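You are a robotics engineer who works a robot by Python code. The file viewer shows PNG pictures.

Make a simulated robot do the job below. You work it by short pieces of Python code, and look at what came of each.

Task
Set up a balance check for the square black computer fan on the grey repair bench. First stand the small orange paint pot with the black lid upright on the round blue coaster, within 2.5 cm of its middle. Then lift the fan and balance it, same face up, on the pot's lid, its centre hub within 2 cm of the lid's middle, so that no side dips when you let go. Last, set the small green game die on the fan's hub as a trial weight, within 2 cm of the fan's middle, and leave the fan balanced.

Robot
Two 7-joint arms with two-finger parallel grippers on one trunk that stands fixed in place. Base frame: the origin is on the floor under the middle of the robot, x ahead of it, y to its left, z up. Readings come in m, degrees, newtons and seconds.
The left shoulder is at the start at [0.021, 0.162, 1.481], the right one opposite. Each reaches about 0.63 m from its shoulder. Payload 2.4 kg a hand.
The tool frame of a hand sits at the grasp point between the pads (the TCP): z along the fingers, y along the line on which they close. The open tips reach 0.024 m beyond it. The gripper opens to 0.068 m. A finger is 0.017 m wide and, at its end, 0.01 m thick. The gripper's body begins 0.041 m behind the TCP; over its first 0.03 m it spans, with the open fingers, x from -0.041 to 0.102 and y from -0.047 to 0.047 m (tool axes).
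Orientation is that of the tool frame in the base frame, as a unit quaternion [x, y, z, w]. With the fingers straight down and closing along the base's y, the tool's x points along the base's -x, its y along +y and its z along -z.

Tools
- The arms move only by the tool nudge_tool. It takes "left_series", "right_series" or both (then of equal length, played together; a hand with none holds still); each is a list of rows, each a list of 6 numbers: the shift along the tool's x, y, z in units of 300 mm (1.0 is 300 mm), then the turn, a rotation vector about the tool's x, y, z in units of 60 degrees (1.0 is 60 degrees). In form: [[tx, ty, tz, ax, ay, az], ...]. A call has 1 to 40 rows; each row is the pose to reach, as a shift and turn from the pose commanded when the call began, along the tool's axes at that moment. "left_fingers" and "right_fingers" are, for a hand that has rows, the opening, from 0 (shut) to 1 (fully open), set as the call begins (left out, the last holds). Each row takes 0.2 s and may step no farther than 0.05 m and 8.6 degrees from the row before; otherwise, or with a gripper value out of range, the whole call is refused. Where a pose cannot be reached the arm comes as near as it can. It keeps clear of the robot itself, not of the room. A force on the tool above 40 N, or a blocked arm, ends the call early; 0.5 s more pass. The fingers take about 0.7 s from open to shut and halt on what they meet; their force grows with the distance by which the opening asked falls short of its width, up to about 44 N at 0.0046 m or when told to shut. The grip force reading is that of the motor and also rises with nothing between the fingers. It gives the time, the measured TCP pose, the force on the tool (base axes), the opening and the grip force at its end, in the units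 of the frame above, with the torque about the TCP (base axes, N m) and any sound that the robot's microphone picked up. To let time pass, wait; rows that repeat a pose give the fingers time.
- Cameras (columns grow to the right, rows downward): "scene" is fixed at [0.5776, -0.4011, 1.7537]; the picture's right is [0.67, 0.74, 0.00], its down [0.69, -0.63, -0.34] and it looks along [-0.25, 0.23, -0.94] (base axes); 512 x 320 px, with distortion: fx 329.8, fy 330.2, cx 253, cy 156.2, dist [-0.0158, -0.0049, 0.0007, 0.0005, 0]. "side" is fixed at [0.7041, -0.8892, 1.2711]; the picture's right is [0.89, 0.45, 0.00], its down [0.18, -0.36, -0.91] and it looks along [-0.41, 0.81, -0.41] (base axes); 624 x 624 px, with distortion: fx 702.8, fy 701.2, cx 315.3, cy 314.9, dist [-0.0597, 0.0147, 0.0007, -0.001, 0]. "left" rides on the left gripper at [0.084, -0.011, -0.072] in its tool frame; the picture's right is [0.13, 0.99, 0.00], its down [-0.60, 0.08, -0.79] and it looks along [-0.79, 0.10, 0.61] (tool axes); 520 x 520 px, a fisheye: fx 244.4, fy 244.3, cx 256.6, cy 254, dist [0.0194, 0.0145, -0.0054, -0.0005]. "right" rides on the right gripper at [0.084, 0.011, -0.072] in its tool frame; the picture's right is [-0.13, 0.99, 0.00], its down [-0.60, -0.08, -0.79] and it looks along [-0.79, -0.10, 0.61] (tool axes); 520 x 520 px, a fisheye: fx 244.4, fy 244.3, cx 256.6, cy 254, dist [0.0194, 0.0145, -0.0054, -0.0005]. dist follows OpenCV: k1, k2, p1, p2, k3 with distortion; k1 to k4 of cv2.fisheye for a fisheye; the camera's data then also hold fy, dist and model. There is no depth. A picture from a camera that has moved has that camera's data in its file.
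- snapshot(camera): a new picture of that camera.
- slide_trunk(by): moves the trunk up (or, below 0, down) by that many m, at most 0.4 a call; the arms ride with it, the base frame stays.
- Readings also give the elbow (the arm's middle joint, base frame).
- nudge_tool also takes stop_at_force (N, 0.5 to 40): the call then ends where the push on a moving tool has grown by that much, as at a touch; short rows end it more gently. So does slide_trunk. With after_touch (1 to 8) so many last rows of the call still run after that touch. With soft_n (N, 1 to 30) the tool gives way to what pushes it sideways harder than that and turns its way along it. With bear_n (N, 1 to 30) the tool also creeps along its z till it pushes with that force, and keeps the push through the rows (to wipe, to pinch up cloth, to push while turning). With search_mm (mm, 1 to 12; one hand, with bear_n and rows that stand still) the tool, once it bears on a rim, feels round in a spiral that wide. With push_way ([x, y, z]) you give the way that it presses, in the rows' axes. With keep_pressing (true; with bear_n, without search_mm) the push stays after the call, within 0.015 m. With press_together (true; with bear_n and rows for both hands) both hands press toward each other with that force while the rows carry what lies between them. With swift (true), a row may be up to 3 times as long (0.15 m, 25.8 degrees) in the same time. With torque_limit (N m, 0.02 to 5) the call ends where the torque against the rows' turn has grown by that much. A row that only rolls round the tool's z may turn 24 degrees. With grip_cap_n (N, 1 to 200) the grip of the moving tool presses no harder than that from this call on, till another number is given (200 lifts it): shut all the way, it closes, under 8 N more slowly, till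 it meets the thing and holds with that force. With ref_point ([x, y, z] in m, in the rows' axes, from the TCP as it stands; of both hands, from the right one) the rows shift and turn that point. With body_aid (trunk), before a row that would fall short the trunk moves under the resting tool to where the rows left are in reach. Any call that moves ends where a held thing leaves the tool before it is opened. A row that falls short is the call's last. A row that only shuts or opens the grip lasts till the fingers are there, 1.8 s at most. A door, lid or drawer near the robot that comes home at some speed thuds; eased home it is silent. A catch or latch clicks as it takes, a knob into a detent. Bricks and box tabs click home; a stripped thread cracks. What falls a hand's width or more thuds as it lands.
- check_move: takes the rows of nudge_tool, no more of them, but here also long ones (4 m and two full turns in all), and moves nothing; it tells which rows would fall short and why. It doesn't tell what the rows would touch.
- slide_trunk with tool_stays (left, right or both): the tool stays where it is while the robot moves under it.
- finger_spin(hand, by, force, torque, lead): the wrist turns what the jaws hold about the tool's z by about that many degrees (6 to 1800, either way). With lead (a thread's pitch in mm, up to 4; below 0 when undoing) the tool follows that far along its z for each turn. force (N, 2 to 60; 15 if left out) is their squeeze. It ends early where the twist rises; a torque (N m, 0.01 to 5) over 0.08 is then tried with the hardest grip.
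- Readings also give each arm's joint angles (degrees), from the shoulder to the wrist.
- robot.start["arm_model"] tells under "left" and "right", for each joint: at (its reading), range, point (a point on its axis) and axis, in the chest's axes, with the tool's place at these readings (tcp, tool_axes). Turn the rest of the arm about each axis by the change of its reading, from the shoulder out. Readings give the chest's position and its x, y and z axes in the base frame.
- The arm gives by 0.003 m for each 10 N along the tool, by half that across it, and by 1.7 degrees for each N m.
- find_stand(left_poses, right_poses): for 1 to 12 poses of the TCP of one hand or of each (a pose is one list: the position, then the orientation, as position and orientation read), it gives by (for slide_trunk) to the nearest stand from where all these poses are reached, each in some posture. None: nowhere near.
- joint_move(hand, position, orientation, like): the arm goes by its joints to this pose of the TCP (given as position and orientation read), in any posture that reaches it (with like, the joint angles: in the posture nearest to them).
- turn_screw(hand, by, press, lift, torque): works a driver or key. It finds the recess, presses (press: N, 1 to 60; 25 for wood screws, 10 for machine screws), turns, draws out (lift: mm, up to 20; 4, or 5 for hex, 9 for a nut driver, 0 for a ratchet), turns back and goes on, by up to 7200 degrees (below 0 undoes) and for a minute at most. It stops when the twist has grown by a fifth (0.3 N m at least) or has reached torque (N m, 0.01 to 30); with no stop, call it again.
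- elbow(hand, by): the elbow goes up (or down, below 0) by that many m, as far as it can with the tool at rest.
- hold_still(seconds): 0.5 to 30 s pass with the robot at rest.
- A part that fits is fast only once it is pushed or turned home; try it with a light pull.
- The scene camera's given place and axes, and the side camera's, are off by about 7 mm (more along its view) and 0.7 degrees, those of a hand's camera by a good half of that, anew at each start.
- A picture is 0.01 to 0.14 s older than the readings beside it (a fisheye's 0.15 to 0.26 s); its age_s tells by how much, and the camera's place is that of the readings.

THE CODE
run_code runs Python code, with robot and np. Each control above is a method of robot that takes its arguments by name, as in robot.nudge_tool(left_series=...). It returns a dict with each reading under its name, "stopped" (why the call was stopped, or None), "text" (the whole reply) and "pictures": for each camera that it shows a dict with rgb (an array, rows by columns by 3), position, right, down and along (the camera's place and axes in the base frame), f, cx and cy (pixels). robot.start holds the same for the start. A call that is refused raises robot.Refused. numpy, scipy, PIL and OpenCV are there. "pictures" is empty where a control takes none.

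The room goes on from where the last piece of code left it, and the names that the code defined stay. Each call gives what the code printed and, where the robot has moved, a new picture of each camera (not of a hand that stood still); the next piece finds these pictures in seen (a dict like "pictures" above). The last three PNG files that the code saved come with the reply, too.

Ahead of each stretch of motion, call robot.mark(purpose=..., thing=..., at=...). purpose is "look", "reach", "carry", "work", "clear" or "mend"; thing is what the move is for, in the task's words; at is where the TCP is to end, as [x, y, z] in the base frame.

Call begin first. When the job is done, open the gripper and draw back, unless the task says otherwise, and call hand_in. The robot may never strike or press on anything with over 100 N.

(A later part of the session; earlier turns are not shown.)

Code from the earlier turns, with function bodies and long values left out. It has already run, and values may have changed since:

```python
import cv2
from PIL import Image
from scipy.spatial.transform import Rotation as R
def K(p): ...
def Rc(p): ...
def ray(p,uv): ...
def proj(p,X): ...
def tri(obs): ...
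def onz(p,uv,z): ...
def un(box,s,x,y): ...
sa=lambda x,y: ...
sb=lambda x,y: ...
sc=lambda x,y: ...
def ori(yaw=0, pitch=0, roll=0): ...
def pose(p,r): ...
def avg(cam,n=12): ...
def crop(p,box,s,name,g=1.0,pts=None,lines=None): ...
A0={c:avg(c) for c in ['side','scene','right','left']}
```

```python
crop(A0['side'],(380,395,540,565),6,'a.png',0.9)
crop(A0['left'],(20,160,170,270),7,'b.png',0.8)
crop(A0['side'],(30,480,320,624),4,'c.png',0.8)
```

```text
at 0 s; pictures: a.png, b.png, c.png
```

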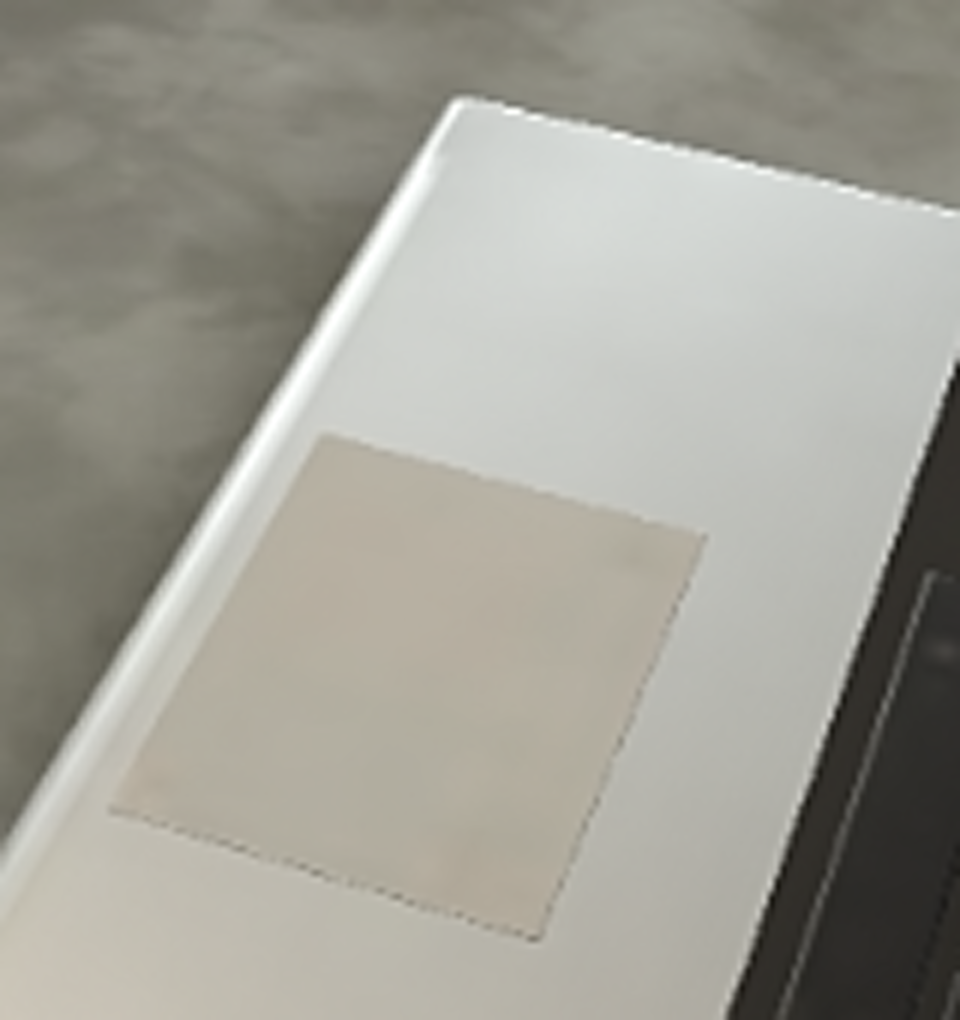

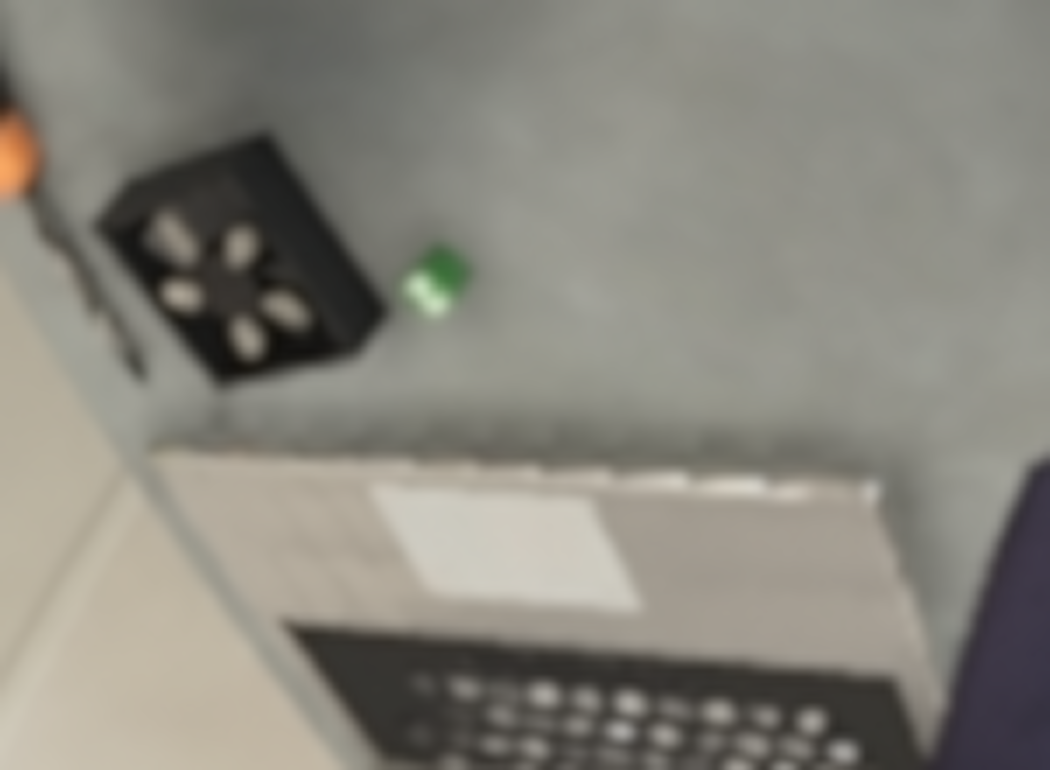

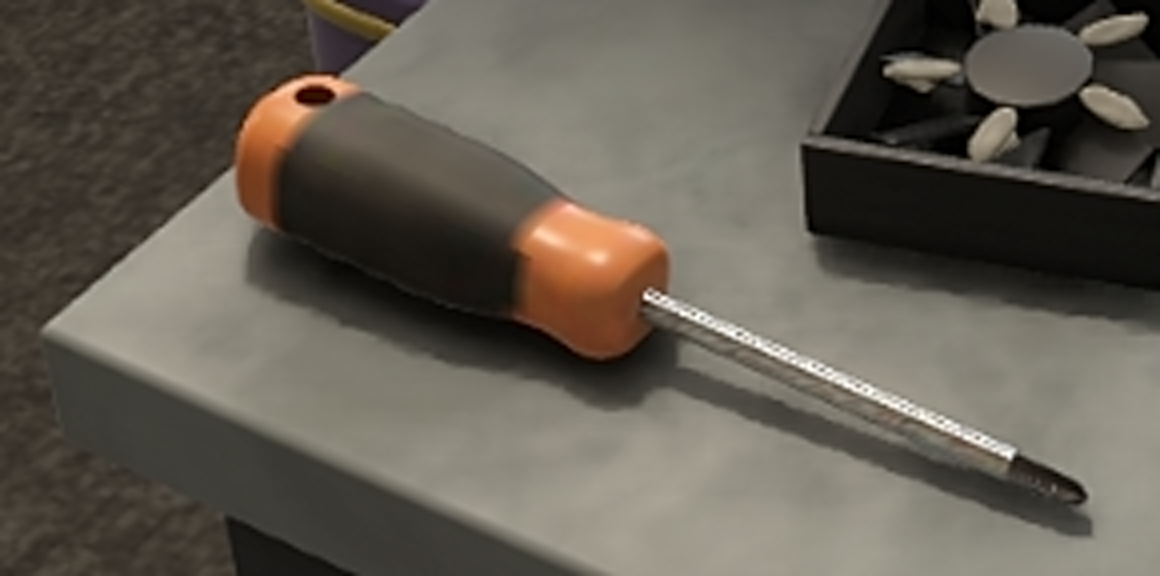

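```python
from scipy.optimize import least_squares
S0=robot.start
VIEWS={'side':('side',A0['side']),'scene':('scene',A0['scene']),'r0':('right',A0['right']),'l0':('left',A0['left'])}
OBS=[]
def add(view,box,s,d,w=1.0):
    for k,(x,y) in d.items(): OBS.append((view,k,np.array(un(box,s,x,y)),w))
add('r0',(70,130),5,dict(bc=(77,130),hole=(189,214),fNWb=(590,285),fSWt=(406,387),fNEt=(682,468),die=(752,408),tSW=(649,577),tNW=(869,563),tNE=(891,649),tSE=(687,663)))
add('r0',(340,130),6,dict(okey=(760,281),red=(463,684),kSW=(586,193),kSE=(474,478),k0=(611,461),kP=(622,405)))
add('l0',(240,150),5,dict(okey=(347,214),red=(153,530),kSW=(156,126),kSE=(107,361),kNW=(840,243),k0=(227,358),kP=(224,307),ramNW=(1112,221),ramNE=(966,407)))
add('l0',(20,160),7,dict(fNWb=(268,132),fSWt=(95,226),fNEt=(355,356),fSEt=(222,386),die=(427,294),tSW=(369,486),tNW=(589,499),tNE=(644,611),tSE=(431,593)))
add('scene',(290,20),6,dict(okey=(253,541),red=(517,878),kSW=(117,610),kSE=(291,773),kNW=(498,279),k0=(328,682),kP=(282,654),ramNW=(604,86),ramNE=(788,227)))
add('scene',(110,70),5,dict(bc=(65,886),hole=(169,851),fNWt=(446,818),fSWt=(353,941),fNEt=(569,905),fSEt=(470,1037),die=(587,831),hub=(459,919),tSW=(607,1065),tNW=(749,928),tNE=(829,1020),tSE=(685,1164)))
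add('scene',(170,120),6,dict(lid=(830,393),coaster=(730,184)))
add('side',(340,300),6,dict(lid=(701,246),coaster=(281,239)))
add('side',(380,210),6,dict(okey=(262,443),red=(1042,656),kSW=(85,572),kSE=(548,655),k0=(522,528),kP=(415,522),ramNW=(417,110),ramNE=(798,159)))
add('side',(380,395),6,dict(tSW=(108,809),tNW=(323,432),tNE=(708,536),tSE=(539,941)))
add('side',(30,480),4,dict(bc=(42,330),hole=(315,95)))
add('side',(222,445),8,dict(fNWt=(290,155),fNEt=(940,238),fSEt=(788,680),fSWt=(66,565),hub=(521,409),die=(894,108),fSWb=(80,742),fSEb=(786,860)))
KNOWN={}
def toolpt(st,h,v): return np.array(st[h+'_position'])+R.from_quat(st[h+'_orientation']).apply(v)
KNOWN['r0a']=toolpt(S0,'right',[.0085,-.034,.024]);KNOWN['r0b']=toolpt(S0,'right',[.0085,.034,.024]);KNOWN['r0c']=toolpt(S0,'right',[-.0085,.034,.024]);KNOWN['r0d']=toolpt(S0,'right',[-.0085,-.034,.024])
KNOWN['l0b']=toolpt(S0,'left',[.0085,.034,.024]);KNOWN['l0d']=toolpt(S0,'left',[-.0085,-.034,.024])
add('r0',(70,130),5,dict(r0a=(556,354),r0b=(1259,284)),0.25)
add('l0',(240,150),5,dict(l0b=(465,302)),0.25)
add('side',(80,0),4,dict(r0b=(488,677),r0d=(386,731),l0b=(861,469),l0d=(805,497)),0.6)
CAMS=['side','scene','right','left']; CORR={c:np.zeros(6) for c in CAMS}
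def fix(p,cam,c=None):
    c=CORR[cam] if c is None else c
    M=Rc(p); q=dict(p); q['position']=np.array(p['position'])+M@c[:3]
    M2=M@R.from_rotvec(c[3:]).as_matrix(); q['right'],q['down'],q['along']=M2.T
    return q
def BA(verbose=True):
    global PT,VC
    names=sorted({o[1] for o in OBS if o[1] not in KNOWN and sum(1 for u in OBS if u[1]==o[1])>1})
    X0=[tri([(VIEWS[v][1],uv) for v,k,uv,w in OBS if k==n])[0] for n in names]
    hv=[v for v in VIEWS if VIEWS[v][0] in('right','left')]
    byv={v:[o for o in OBS if o[0]==v and (o[1] in names or o[1] in KNOWN)] for v in VIEWS}
    n0=24+6*len(hv)
    def res(x,det=False):
        r=[];pts=dict(KNOWN);pts.update({n:x[n0+3*i:n0+3+3*i] for i,n in enumerate(names)});vc={}
        for v,(cam,p) in VIEWS.items():
            c=x[6*CAMS.index(cam):][:6]
            if v in hv: c=c+x[24+6*hv.index(v):][:6]
            q=fix(p,cam,c);vc[v]=q
            if not byv[v]: continue
            e=proj(q,np.array([pts[o[1]] for o in byv[v]]))-np.array([o[2] for o in byv[v]])
            if det and verbose: print(v,'rms',np.sqrt((e**2).mean()).round(2),{o[1]:ee.round(1).tolist() for o,ee in zip(byv[v],e) if np.abs(ee).max()>0.8})
            r+=list((e*np.array([o[3] for o in byv[v]])[:,None]).ravel()/0.4)
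        for i,c in enumerate(CAMS):
            sp,sr=(np.array([.004,.004,.006]),.008) if i<2 else (np.array([.0025,.0025,.0035]),.0045)
            r+=list(x[6*i:6*i+3]/sp)+list(x[6*i+3:6*i+6]/sr)
        for i in range(len(hv)): r+=list(x[24+6*i:27+6*i]/.0006)+list(x[27+6*i:30+6*i]/.0015)
        return (pts,vc) if det else np.array(r)
    s=least_squares(res,np.r_[np.zeros(n0),np.ravel(X0)],loss='soft_l1',f_scale=2,x_scale=0.003)
    PT,VC=res(s.x,True)
    for i,c in enumerate(CAMS): CORR[c]=s.x[6*i:6*i+6]; print(c,(CORR[c][:3]*1000).round(1),np.degrees(CORR[c][3:]).round(2))
    for n in names: print(n,PT[n].round(4))
BA()
zb=PT['bc'][2]
print('edge',[onz(VC['scene'],un((110,70),5,*u),zb).round(3) for u in [(300,683),(740,320)]],onz(VC['scene'],un((290,20),6,620,2),zb))
```

```text
side rms 0.25 {'l0d': [1.2, -0.4]}
scene rms 0.28 {'fSEt': [0.9, -0.5]}
r0 rms 0.34 {'r0b': [-1.5, 0.1]}
l0 rms 0.46 {'fNEt': [1.0, 0.4], 'l0b': [-0.5, -2.0]}
side [ 0.   3.4 -3.4] [0.62 0.28 0.55]
scene [-0.1  0.8 -1.3] [ 0.15  0.84 -0.07]
right [ 2.4 -1.   6. ] [-0.05  0.04 -0.53]
left [-5.4 -3.1 -3.7] [-0.08 -0.02 -0.02]
bc [ 0.2994 -0.5957  0.851 ]
coaster [ 0.405  -0.073   0.8539]
die [ 0.4649 -0.3735  0.8668]
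fNEt [ 0.4856 -0.4055  0.8751]
fNWb [ 0.4093 -0.4229  0.8532]
fNWt [ 0.4102 -0.4244  0.8756]
fSEt [ 0.5031 -0.4811  0.875 ]
fSWt [ 0.4263 -0.4985  0.8753]
hole [ 0.3299 -0.5398  0.8833]
hub [ 0.4554 -0.4511  0.8726]
k0 [0.4757 0.0743 0.8745]
kNW [0.3767 0.326  0.8611]
kP [0.4501 0.0678 0.8738]
kSE [0.4953 0.029  0.8619]
kSW [0.3774 0.029  0.8618]
lid [ 0.5153 -0.1266  0.8981]
okey [0.3979 0.1036 0.8737]
ramNE [0.461  0.4787 0.8555]
ramNW [0.3305 0.4782 0.8553]
red [0.6041 0.0672 0.8668]
tNE [ 0.6196 -0.3448  0.8666]
tNW [ 0.5578 -0.3448  0.867 ]
tSE [ 0.6198 -0.4437  0.8669]
tSW [ 0.5576 -0.4429  0.8661]
edge [array([ 0.296, -0.438,  0.851]), array([ 0.299, -0.109,  0.851])] [0.2975712  0.5368089  0.85095723]
at 0 s; pictures: none, as the robot has not moved
```

```python
from scipy.spatial.transform import Slerp
from scipy.interpolate import BSpline
ST=dict(S0)
def upd(r,show=True):
    ST.update({k:v for k,v in r.items() if k!='pictures'})
    if show: print(r['text'])
    return r
def cur(h='right'): return np.array(ST[h+'_position'],float),R.from_quat(ST[h+'_orientation'])
def path(h,ctrl,r1=None,speed=0.16,n=None,rot_end=1.0,rot_start=0.0,ease=True):
    p0,r0=cur(h); r1=r0 if r1 is None else r1
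    C=np.array([p0]+[np.array(c,float) for c in ctrl]); k=min(2,len(C)-1)
    t=np.r_[[0]*k,np.linspace(0,1,len(C)-k+1),[1]*k]
    D=BSpline(t,C,k)(np.linspace(0,1,400)); s=np.r_[0,np.cumsum(np.linalg.norm(np.diff(D,axis=0),axis=1))]
    ang=np.degrees((r0.inv()*r1).magnitude())
    if n is None: n=int(max(3,np.ceil(s[-1]*1.5/(speed*0.2)),np.ceil(ang*1.5/7.5/(rot_end-rot_start))))
    u=np.arange(1,n+1)/n
    if ease: u=3*u**2-2*u**3
    pos=np.array([np.interp(u*s[-1],s,D[:,i]) for i in range(3)]).T
    rv=(r0.inv()*r1).as_rotvec(); w=np.clip((u-rot_start)/(rot_end-rot_start),0,1)
    return [[float(x) for x in np.r_[r0.inv().apply(p-p0)/0.3,np.degrees(rv*wi)/60]] for p,wi in zip(pos,w)]
rr=path('right',[(0.40,-0.15,1.02)],ori(8,25)); 
ll=path('left',[(0.19,0.20,1.15)],n=len(rr))
print(len(rr)); print(robot.check_move(right_series=rr,left_series=ll)['text'])
```

```text
11
every row is in reach
at 0 s; pictures: scene, side
```

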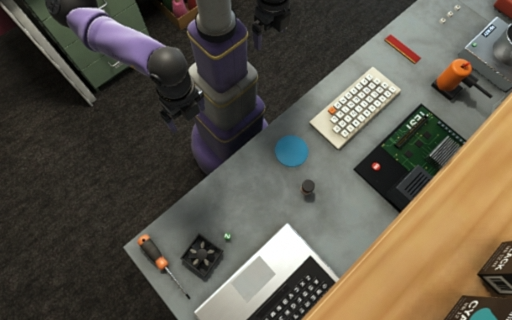

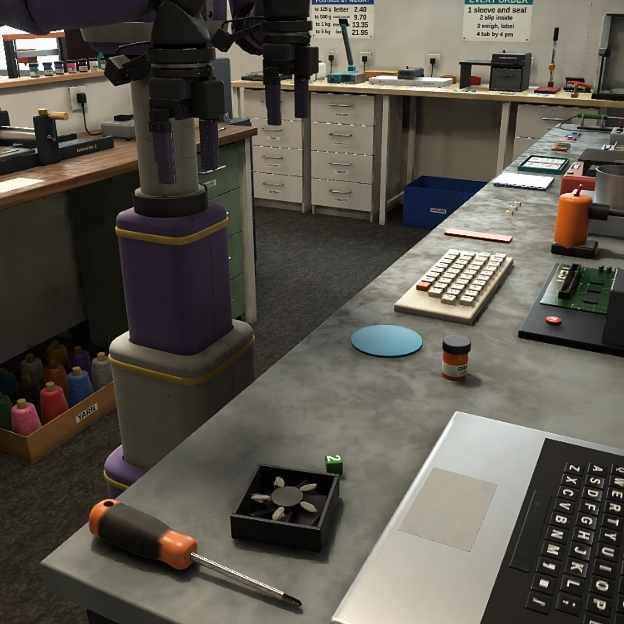

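```python
robot.mark(purpose="reach",thing="small orange paint pot",at=[0.512,-0.127,0.893])
r=upd(robot.nudge_tool(right_series=rr,left_series=ll))
A1={c:avg(c,8) for c in ['side','right']}; S1=dict(ST)
if r['stopped'] is None and ST['left_position'][0]<0.2:
    r=upd(robot.slide_trunk(by=-0.4,tool_stays='right'))
```

```text
time: 3.4
left_position: [0.189, 0.201, 1.1512]
left_orientation: [0.0, 1.0, 0.0, -0.001]
left_wrist_force: [-0.3, -0.3, 0.0]
left_moment: [0.02, -0.01, -0.01]
left_finger_gap: 0.0679
left_grip_force: 0.1
left_joint angles: [-14.3, 43.7, -14.9, 131.8, 36.0, -99.1, 37.3]
left_elbow: [0.0008, 0.3235, 1.3017]
right_position: [0.398, -0.1477, 1.022]
right_orientation: [-0.069, 0.974, 0.013, 0.217]
right_wrist_force: [0.0, -0.3, -0.6]
right_moment: [0.01, 0.0, 0.0]
right_finger_gap: 0.0679
right_grip_force: 0.0
right_joint angles: [22.1, 11.7, -27.0, 53.7, 16.9, -45.3, 8.8]
right_elbow: [0.1332, -0.2007, 1.273]
left joints allow a turn about the tool's z of: [230.0, -180.0]
right joints allow a turn about the tool's z of: [200.0, -270.0]
trunk travel left (down, up): [-0.694, 0.156]
chest position: [0.0052, 0.0005, 1.4817]
chest axes: [[1.0, 0.0, -0.0057], [0.0, 1.0, -0.0006], [0.0057, 0.0006, 1.0]]
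time: 9.8
left_position: [0.1894, 0.2004, 0.7488]
left_orientation: [0.0, 1.0, 0.0, -0.001]
left_wrist_force: [0.3, 0.1, -0.7]
left_moment: [-0.01, -0.01, 0.0]
left_finger_gap: 0.0679
left_grip_force: 0.1
left_joint angles: [-15.2, 49.3, -15.0, 137.6, 35.7, -94.6, 42.5]
left_elbow: [0.0115, 0.3393, 0.9202]
right_position: [0.3973, -0.1473, 1.022]
right_orientation: [-0.069, 0.974, 0.013, 0.217]
right_wrist_force: [-0.4, -0.7, -0.2]
right_moment: [0.02, 0.04, 0.02]
right_finger_gap: 0.0679
right_grip_force: 0.0
right_joint angles: [75.7, 39.5, -37.9, 115.1, 65.9, -115.8, 46.3]
right_elbow: [0.238, -0.3002, 1.0277]
trunk travel left (down, up): [-0.294, 0.556]
chest position: [0.0327, 0.0005, 1.0815]
chest axes: [[0.9926, 0.0, -0.1213], [0.0, 1.0, -0.0002], [0.1213, 0.0002, 0.9926]]
at 10 s; pictures: scene, right, left, side
```

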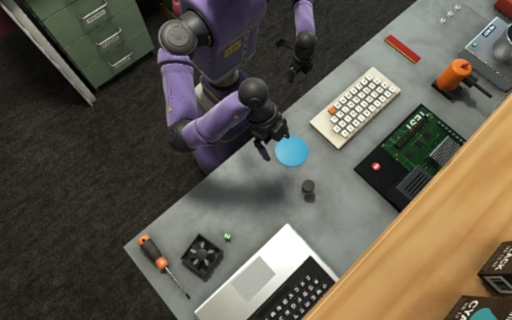

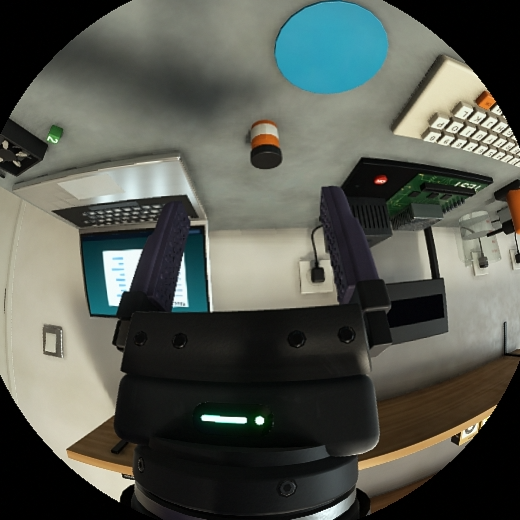

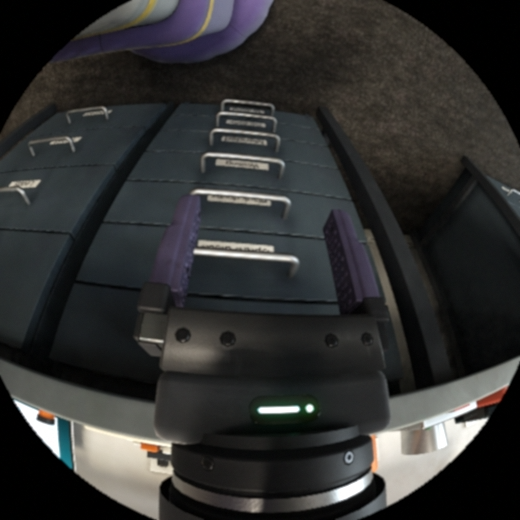

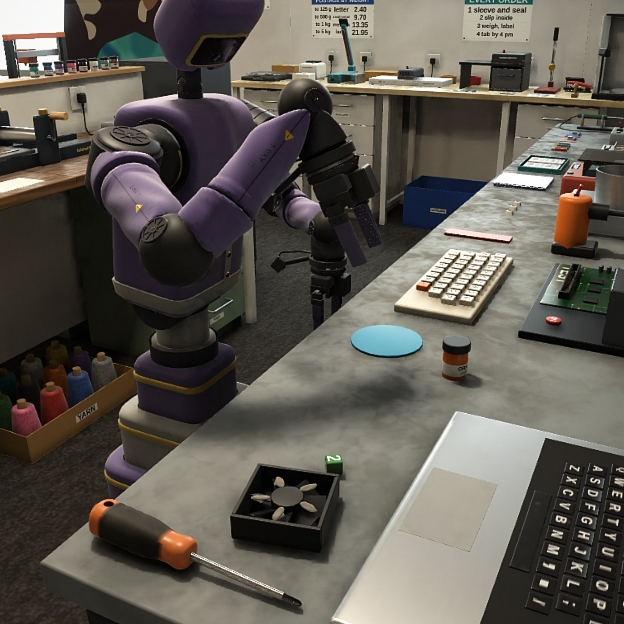

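```python
A2={c:avg(c,10) for c in ['side','right','scene']}; S2=dict(ST)
q=fix(A2['right'],'right')
crop(q,(230,0,400,180),6,'a.png',0.7,pts=[PT['lid'],PT['coaster']])
crop(q,(0,100,200,220),6,'b.png',0.8,pts=[PT[k] for k in ['die','fNEt','tNW','tNE','tSE','tSW']])
crop(q,(350,40,520,200),6,'c.png',0.9,pts=[PT[k] for k in ['okey','red','kSW','kSE','k0','kP']])
```

```text
at 10 s; pictures: a.png, b.png, c.png
```

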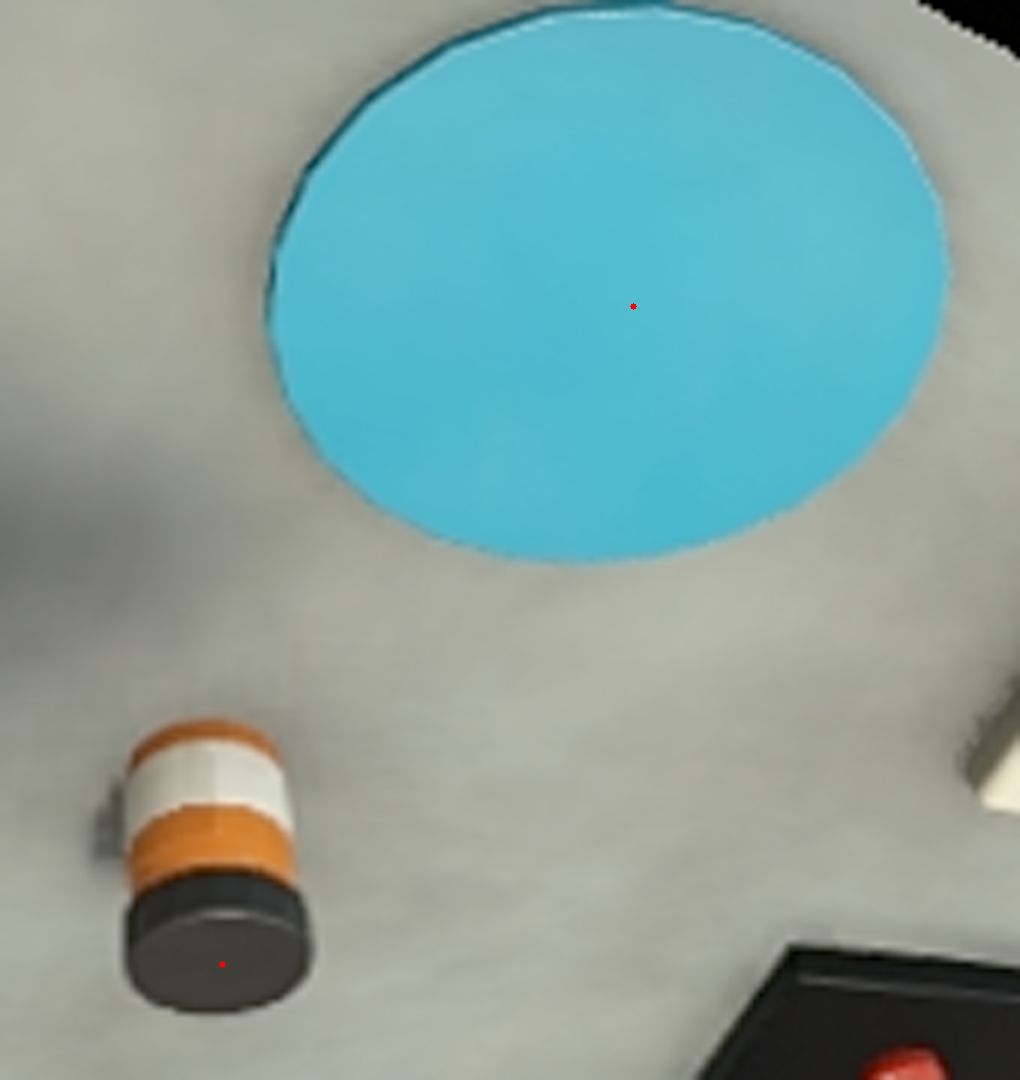

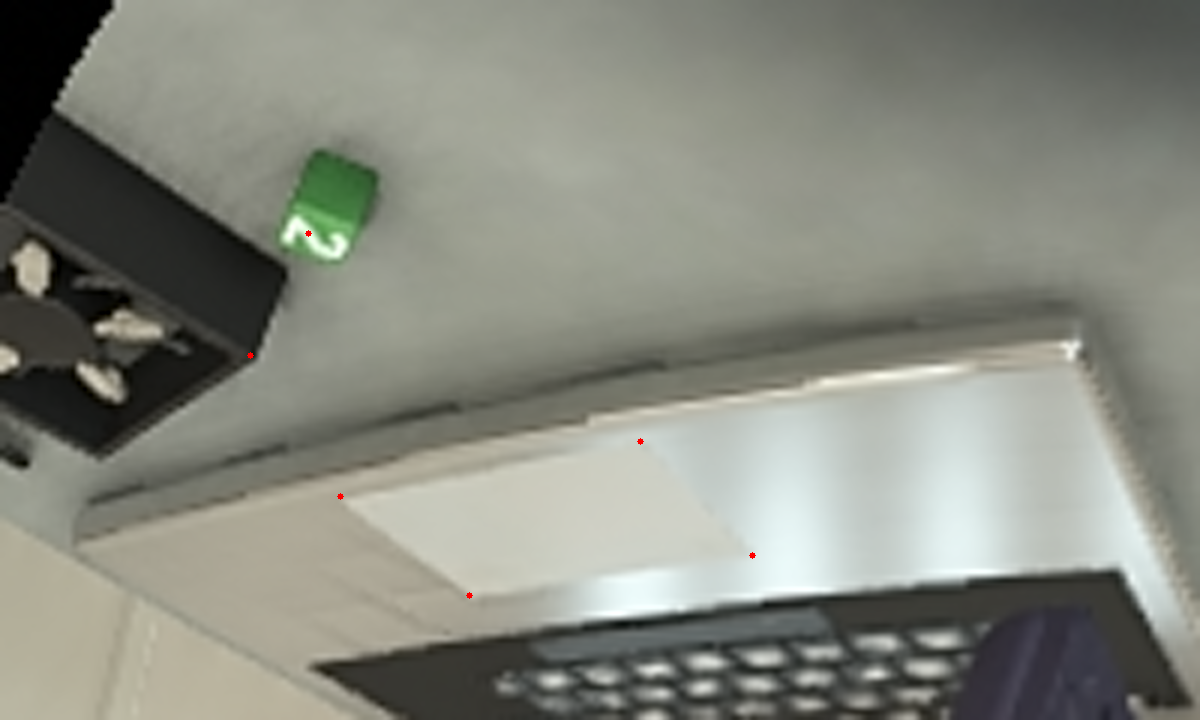

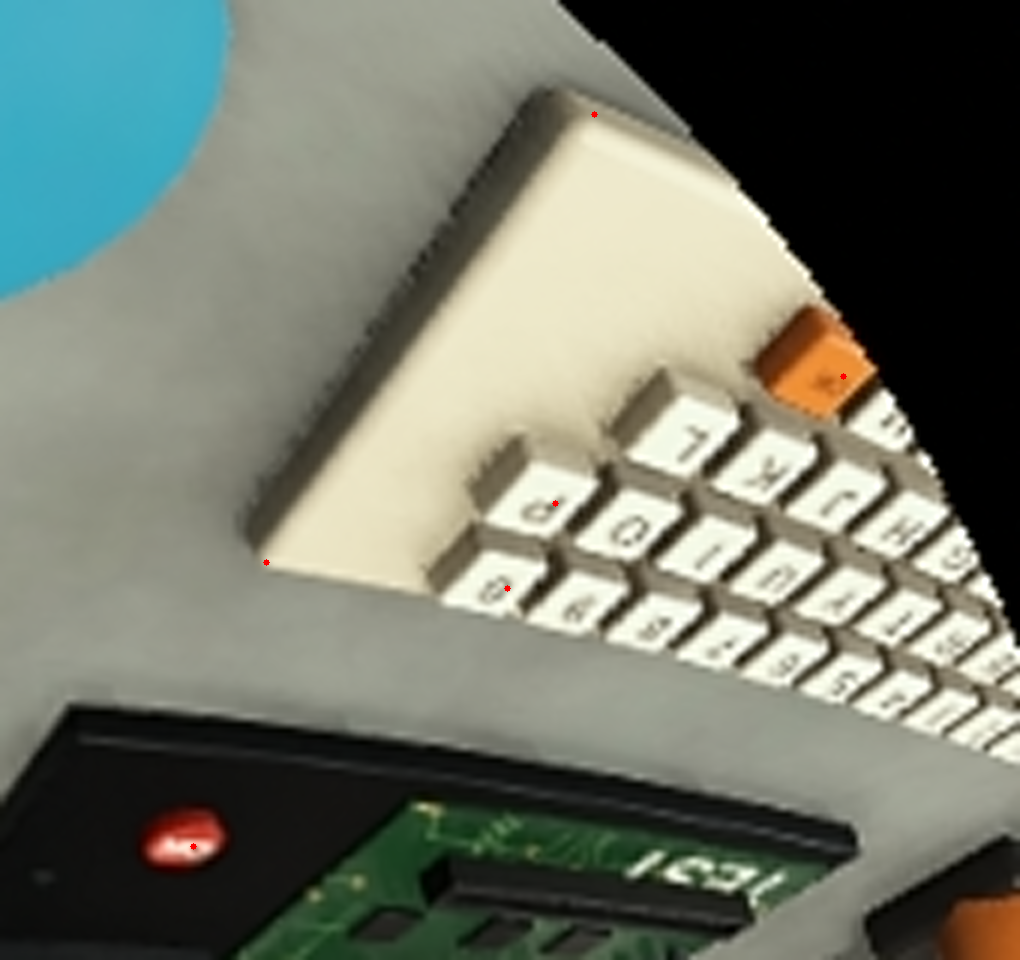

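```python
VIEWS['r2']=('right',A2['right'])
def circ(p,box,s,pts,z):
    X=np.array([onz(p,un(box,s,*u),z) for u in pts])[:,:2]
    sol=np.linalg.lstsq(np.c_[2*X,np.ones(len(X))],(X**2).sum(1),rcond=None)[0]
    r=np.sqrt(sol[2]+sol[:2]@sol[:2]); return np.r_[sol[:2],z],r,np.std(np.linalg.norm(X-sol[:2],axis=1))
cp=[(274,320),(310,180),(450,50),(620,9),(760,28),(905,130),(950,270),(900,415),(770,520),(590,566),(450,543),(320,455)]
c,rad,sd=circ(q,(230,0),6,cp,0.854); print(c,rad,sd)
OBS.append(('r2','coaster',proj(q,c)[0],0.7))
add('r2',(230,0),6,dict(lid=(219,965)))
add('r2',(0,100),6,dict(die=(314,239),fNEt=(255,362),fSEt=(102,461),tSW=(345,499),tNW=(645,441),tNE=(752,556),tSE=(474,598)),0.8)
add('r2',(350,40),6,dict(okey=(826,376),red=(185,846),kSW=(581,116),kSE=(256,564),k0=(496,585),kP=(541,501)),0.8)
BA()
q=VC['r2']
print(circ(q,(230,0),6,cp,PT['coaster'][2]))
print(circ(q,(230,0),6,[(126,965),(160,924),(225,911),(285,925),(313,960),(280,1000),(215,1014),(155,1002)],PT['lid'][2]))
def fingers(st,h='right',gap=None):
    g=(st[h+'_finger_gap'] if gap is None else gap)/2;L=[]
    for s in(-1,1):
        L.append([toolpt(st,h,v) for v in [(.0085,s*g,-.02),(.0085,s*g,.024),(-.0085,s*g,.024),(-.0085,s*g,-.02)]])
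        L.append([toolpt(st,h,v) for v in [(.0085,s*g,.024),(.0085,s*(g+.01),.024),(-.0085,s*(g+.01),.024),(-.0085,s*g,.024)]])
    return L
crop(fix(A2['side'],'side'),(270,150,400,280),7,'a.png',0.6,lines=fingers(S2))
crop(q,(110,170,400,320),4,'b.png',0.6,lines=fingers(S2))
```

```text
[ 0.40742261 -0.07431404  0.854     ] 0.04906970613659135 0.00027364630615048344
side rms 0.26 {'l0d': [0.8, -0.4]}
scene rms 0.27 {'fSEt': [0.8, -0.4]}
r0 rms 0.43 {'r0a': [1.0, -0.8], 'r0b': [-1.9, -0.1]}
l0 rms 0.49 {'fNEt': [0.9, 0.6], 'fSEt': [-0.4, 0.9], 'l0b': [-0.7, -2.2]}
r2 rms 0.17 {}
side [-0.1  3.3 -7. ] [0.56 0.31 0.56]
scene [ 0.1  0.8 -4. ] [ 0.08  0.84 -0.02]
right [ 2.8 -0.7  4.8] [-0.09 -0.06 -0.49]
left [-5.1 -3.1 -3.6] [-0.13 -0.07 -0.03]
bc [ 0.2995 -0.5976  0.8503]
coaster [ 0.4065 -0.0735  0.8534]
die [ 0.466  -0.3747  0.8662]
fNEt [ 0.4868 -0.4071  0.8748]
fNWb [ 0.4101 -0.4243  0.8525]
fNWt [ 0.411  -0.4258  0.875 ]
fSEt [ 0.5043 -0.4829  0.8748]
fSWt [ 0.4271 -0.5001  0.8748]
hole [ 0.3302 -0.5415  0.8828]
hub [ 0.4563 -0.4526  0.8721]
k0 [0.477  0.0746 0.8734]
kNW [0.3781 0.3271 0.8598]
kP [0.4515 0.0679 0.8728]
kSE [0.4968 0.029  0.8611]
kSW [0.3783 0.0292 0.8609]
lid [ 0.5167 -0.1267  0.8973]
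okey [0.3993 0.1038 0.8727]
ramNE [0.4628 0.4802 0.8542]
ramNW [0.3318 0.4799 0.8539]
red [0.6061 0.0672 0.866 ]
tNE [ 0.6212 -0.3462  0.8662]
tNW [ 0.5591 -0.3457  0.8662]
tSE [ 0.6214 -0.4453  0.8664]
tSW [ 0.559  -0.4444  0.8656]
(array([ 0.40681219, -0.07327178,  0.8534302 ]), np.float64(0.04947198468208981), np.float64(0.0002665659755398933))
(array([ 0.51671776, -0.12659519,  0.89727696]), np.float64(0.016687887461902876), np.float64(0.0002418107245426583))
at 10 s; pictures: a.png, b.png
```

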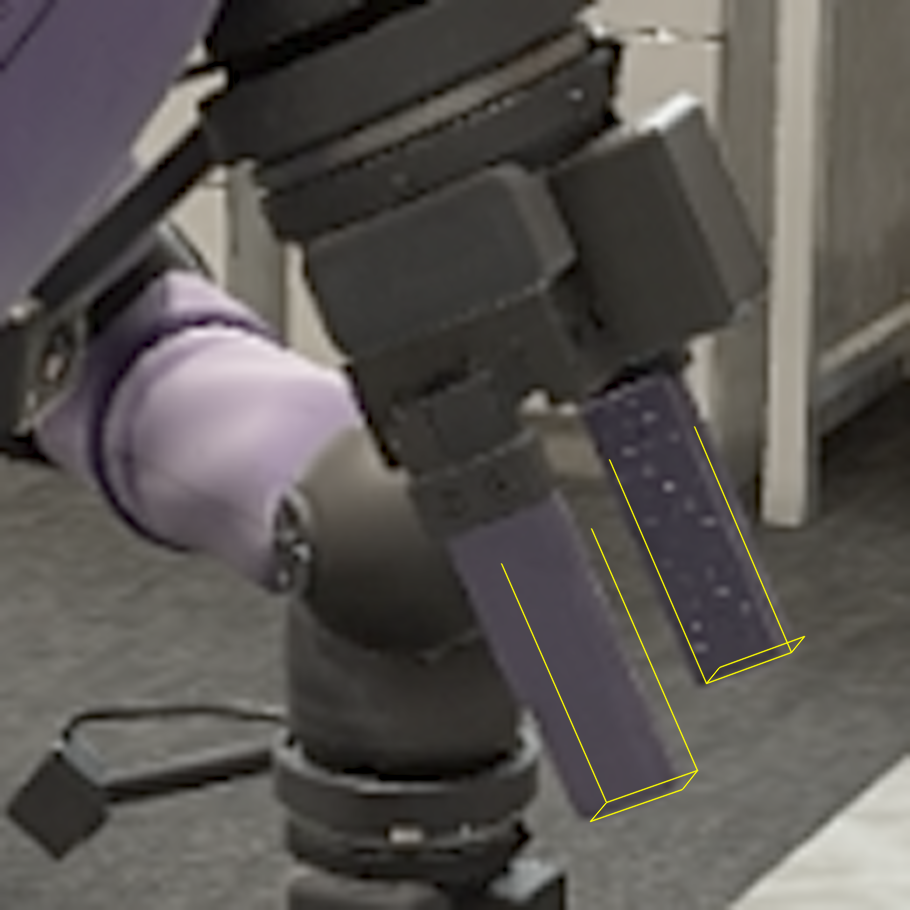

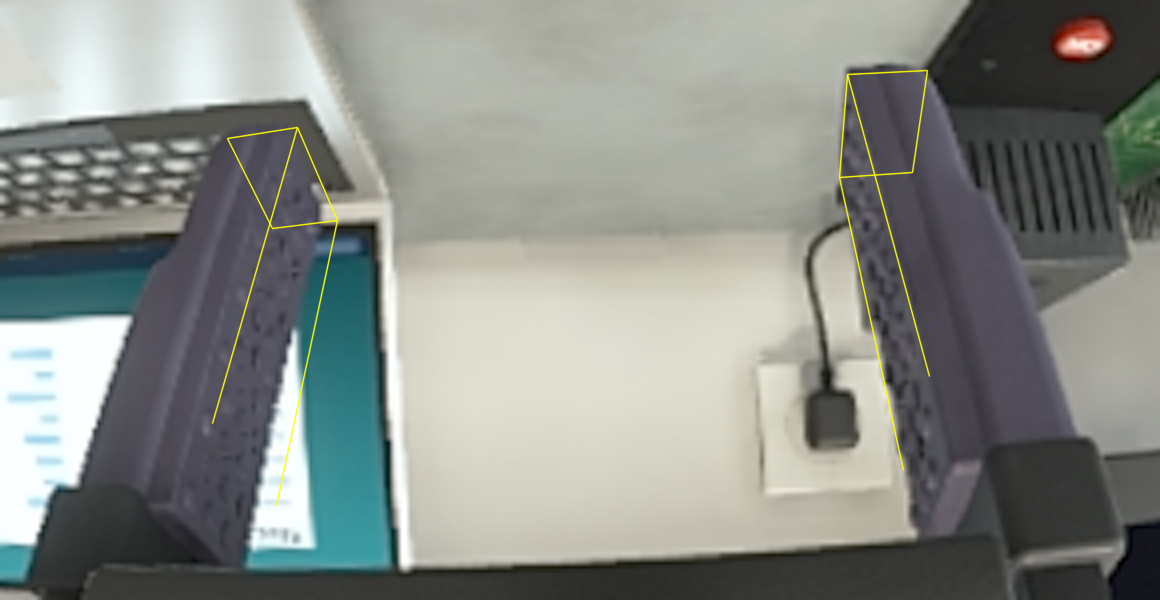

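```python
Rg=ori(8,25); G=np.array([0.5160,-0.1270,0.888]); az=Rg.apply([0,0,1])
rr=path('right',[G-0.085*az,G],Rg,speed=0.13)
c=robot.check_move(right_series=rr)['text']; print(len(rr),c)
if c.startswith('every'):
    robot.mark(purpose="reach",thing="small orange paint pot",at=G.tolist())
    r=upd(robot.nudge_tool(right_series=rr,right_fingers=0.9))
```

```text
11 every row is in reach
time: 12.5
left_position: [0.1894, 0.2008, 0.7485]
left_orientation: [0.0, 1.0, 0.0, -0.001]
left_wrist_force: [0.0, -0.7, 1.0]
left_moment: [0.01, -0.01, -0.01]
left_finger_gap: 0.0679
left_grip_force: 0.1
left_joint angles: [-15.3, 49.3, -14.9, 137.7, 35.6, -94.5, 42.5]
left_elbow: [0.0113, 0.3391, 0.9222]
right_position: [0.5185, -0.1269, 0.8871]
right_orientation: [-0.068, 0.974, 0.015, 0.215]
right_wrist_force: [0.2, 0.6, -0.1]
right_moment: [0.0, -0.05, 0.0]
right_finger_gap: 0.0612
right_grip_force: 0.1
right_joint angles: [74.1, 28.0, -59.9, 74.4, 52.6, -80.0, 30.3]
right_elbow: [0.2598, -0.2544, 1.0078]
right joints allow a turn about the tool's z of: [190.0, -210.0]
trunk travel left (down, up): [-0.294, 0.556]
chest position: [0.0327, 0.0004, 1.0816]
chest axes: [[0.9926, 0.0, -0.1218], [0.0, 1.0, -0.0005], [0.1218, 0.0005, 0.9926]]
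at 12 s; pictures: scene, right, side
```

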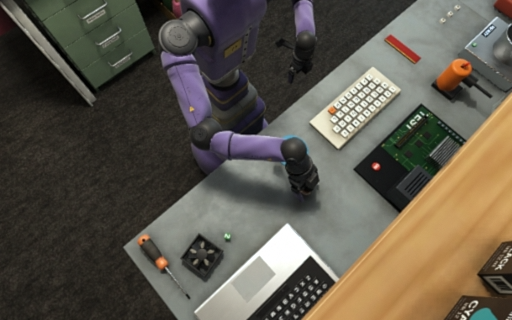

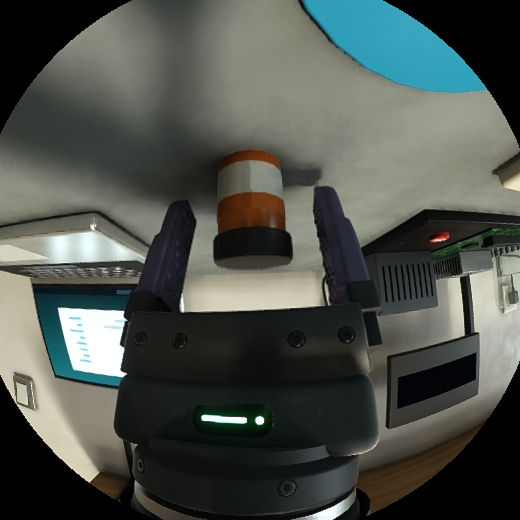

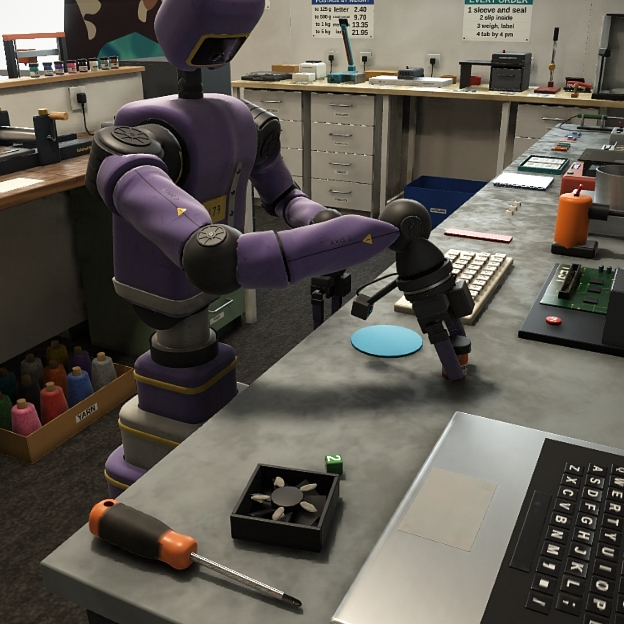

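```python
A3={c:avg(c,8) for c in ['side','right']}; S3=dict(ST)
def ring(c,r,n=40): return [np.array(c)+r*np.array([np.cos(a),np.sin(a),0]) for a in np.linspace(0,2*np.pi,n)]
r=upd(robot.nudge_tool(right_series=[[0]*6],right_fingers=0.0,grip_cap_n=18))
A4={c:avg(c,8) for c in ['side','right']}; S4=dict(ST)
L=[ring(PT['lid'],.0167),ring(np.r_[PT['lid'][:2],0.8503],.0155)]
crop(fix(A3['right'],'right'),(150,130,370,320),5,'a.png',0.6,lines=fingers(S3)+L)
crop(fix(A4['right'],'right'),(150,130,370,320),5,'b.png',0.6,lines=fingers(S4)+L)
crop(fix(A4['side'],'side'),(400,300,500,400),8,'c.png',0.6,lines=fingers(S4)+L)
```

```text
time: 14.4
left_position: [0.1895, 0.2008, 0.7485]
left_orientation: [0.0, 1.0, 0.0, -0.001]
left_wrist_force: [0.4, 0.3, -0.5]
left_mean force: [0.1, -0.18, 0.08]
left_moment: [0.01, -0.02, 0.0]
left_finger_gap: 0.0679
left_grip_force: 0.1
left_joint angles: [-15.3, 49.3, -14.9, 137.6, 35.6, -94.5, 42.5]
left_elbow: [0.0113, 0.3391, 0.9222]
right_position: [0.5183, -0.1261, 0.8875]
right_orientation: [-0.068, 0.974, 0.017, 0.214]
right_wrist_force: [0.4, -0.7, 0.0]
right_mean force: [-0.05, -0.09, 0.02]
right_moment: [-0.02, 0.02, 0.01]
right_finger_gap: 0.0331
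right_grip_force: 16.9
right_joint angles: [74.0, 27.9, -59.8, 74.5, 52.7, -80.1, 30.3]
right_elbow: [0.2598, -0.2544, 1.0078]
right joints allow a turn about the tool's z of: [190.0, -210.0]
trunk travel left (down, up): [-0.294, 0.556]
chest position: [0.0328, 0.0004, 1.0816]
chest axes: [[0.9925, -0.0001, -0.1219], [0.0, 1.0, -0.0005], [0.1219, 0.0005, 0.9925]]
at 14 s; pictures: scene, right, side, a.png, b.png, c.png
```

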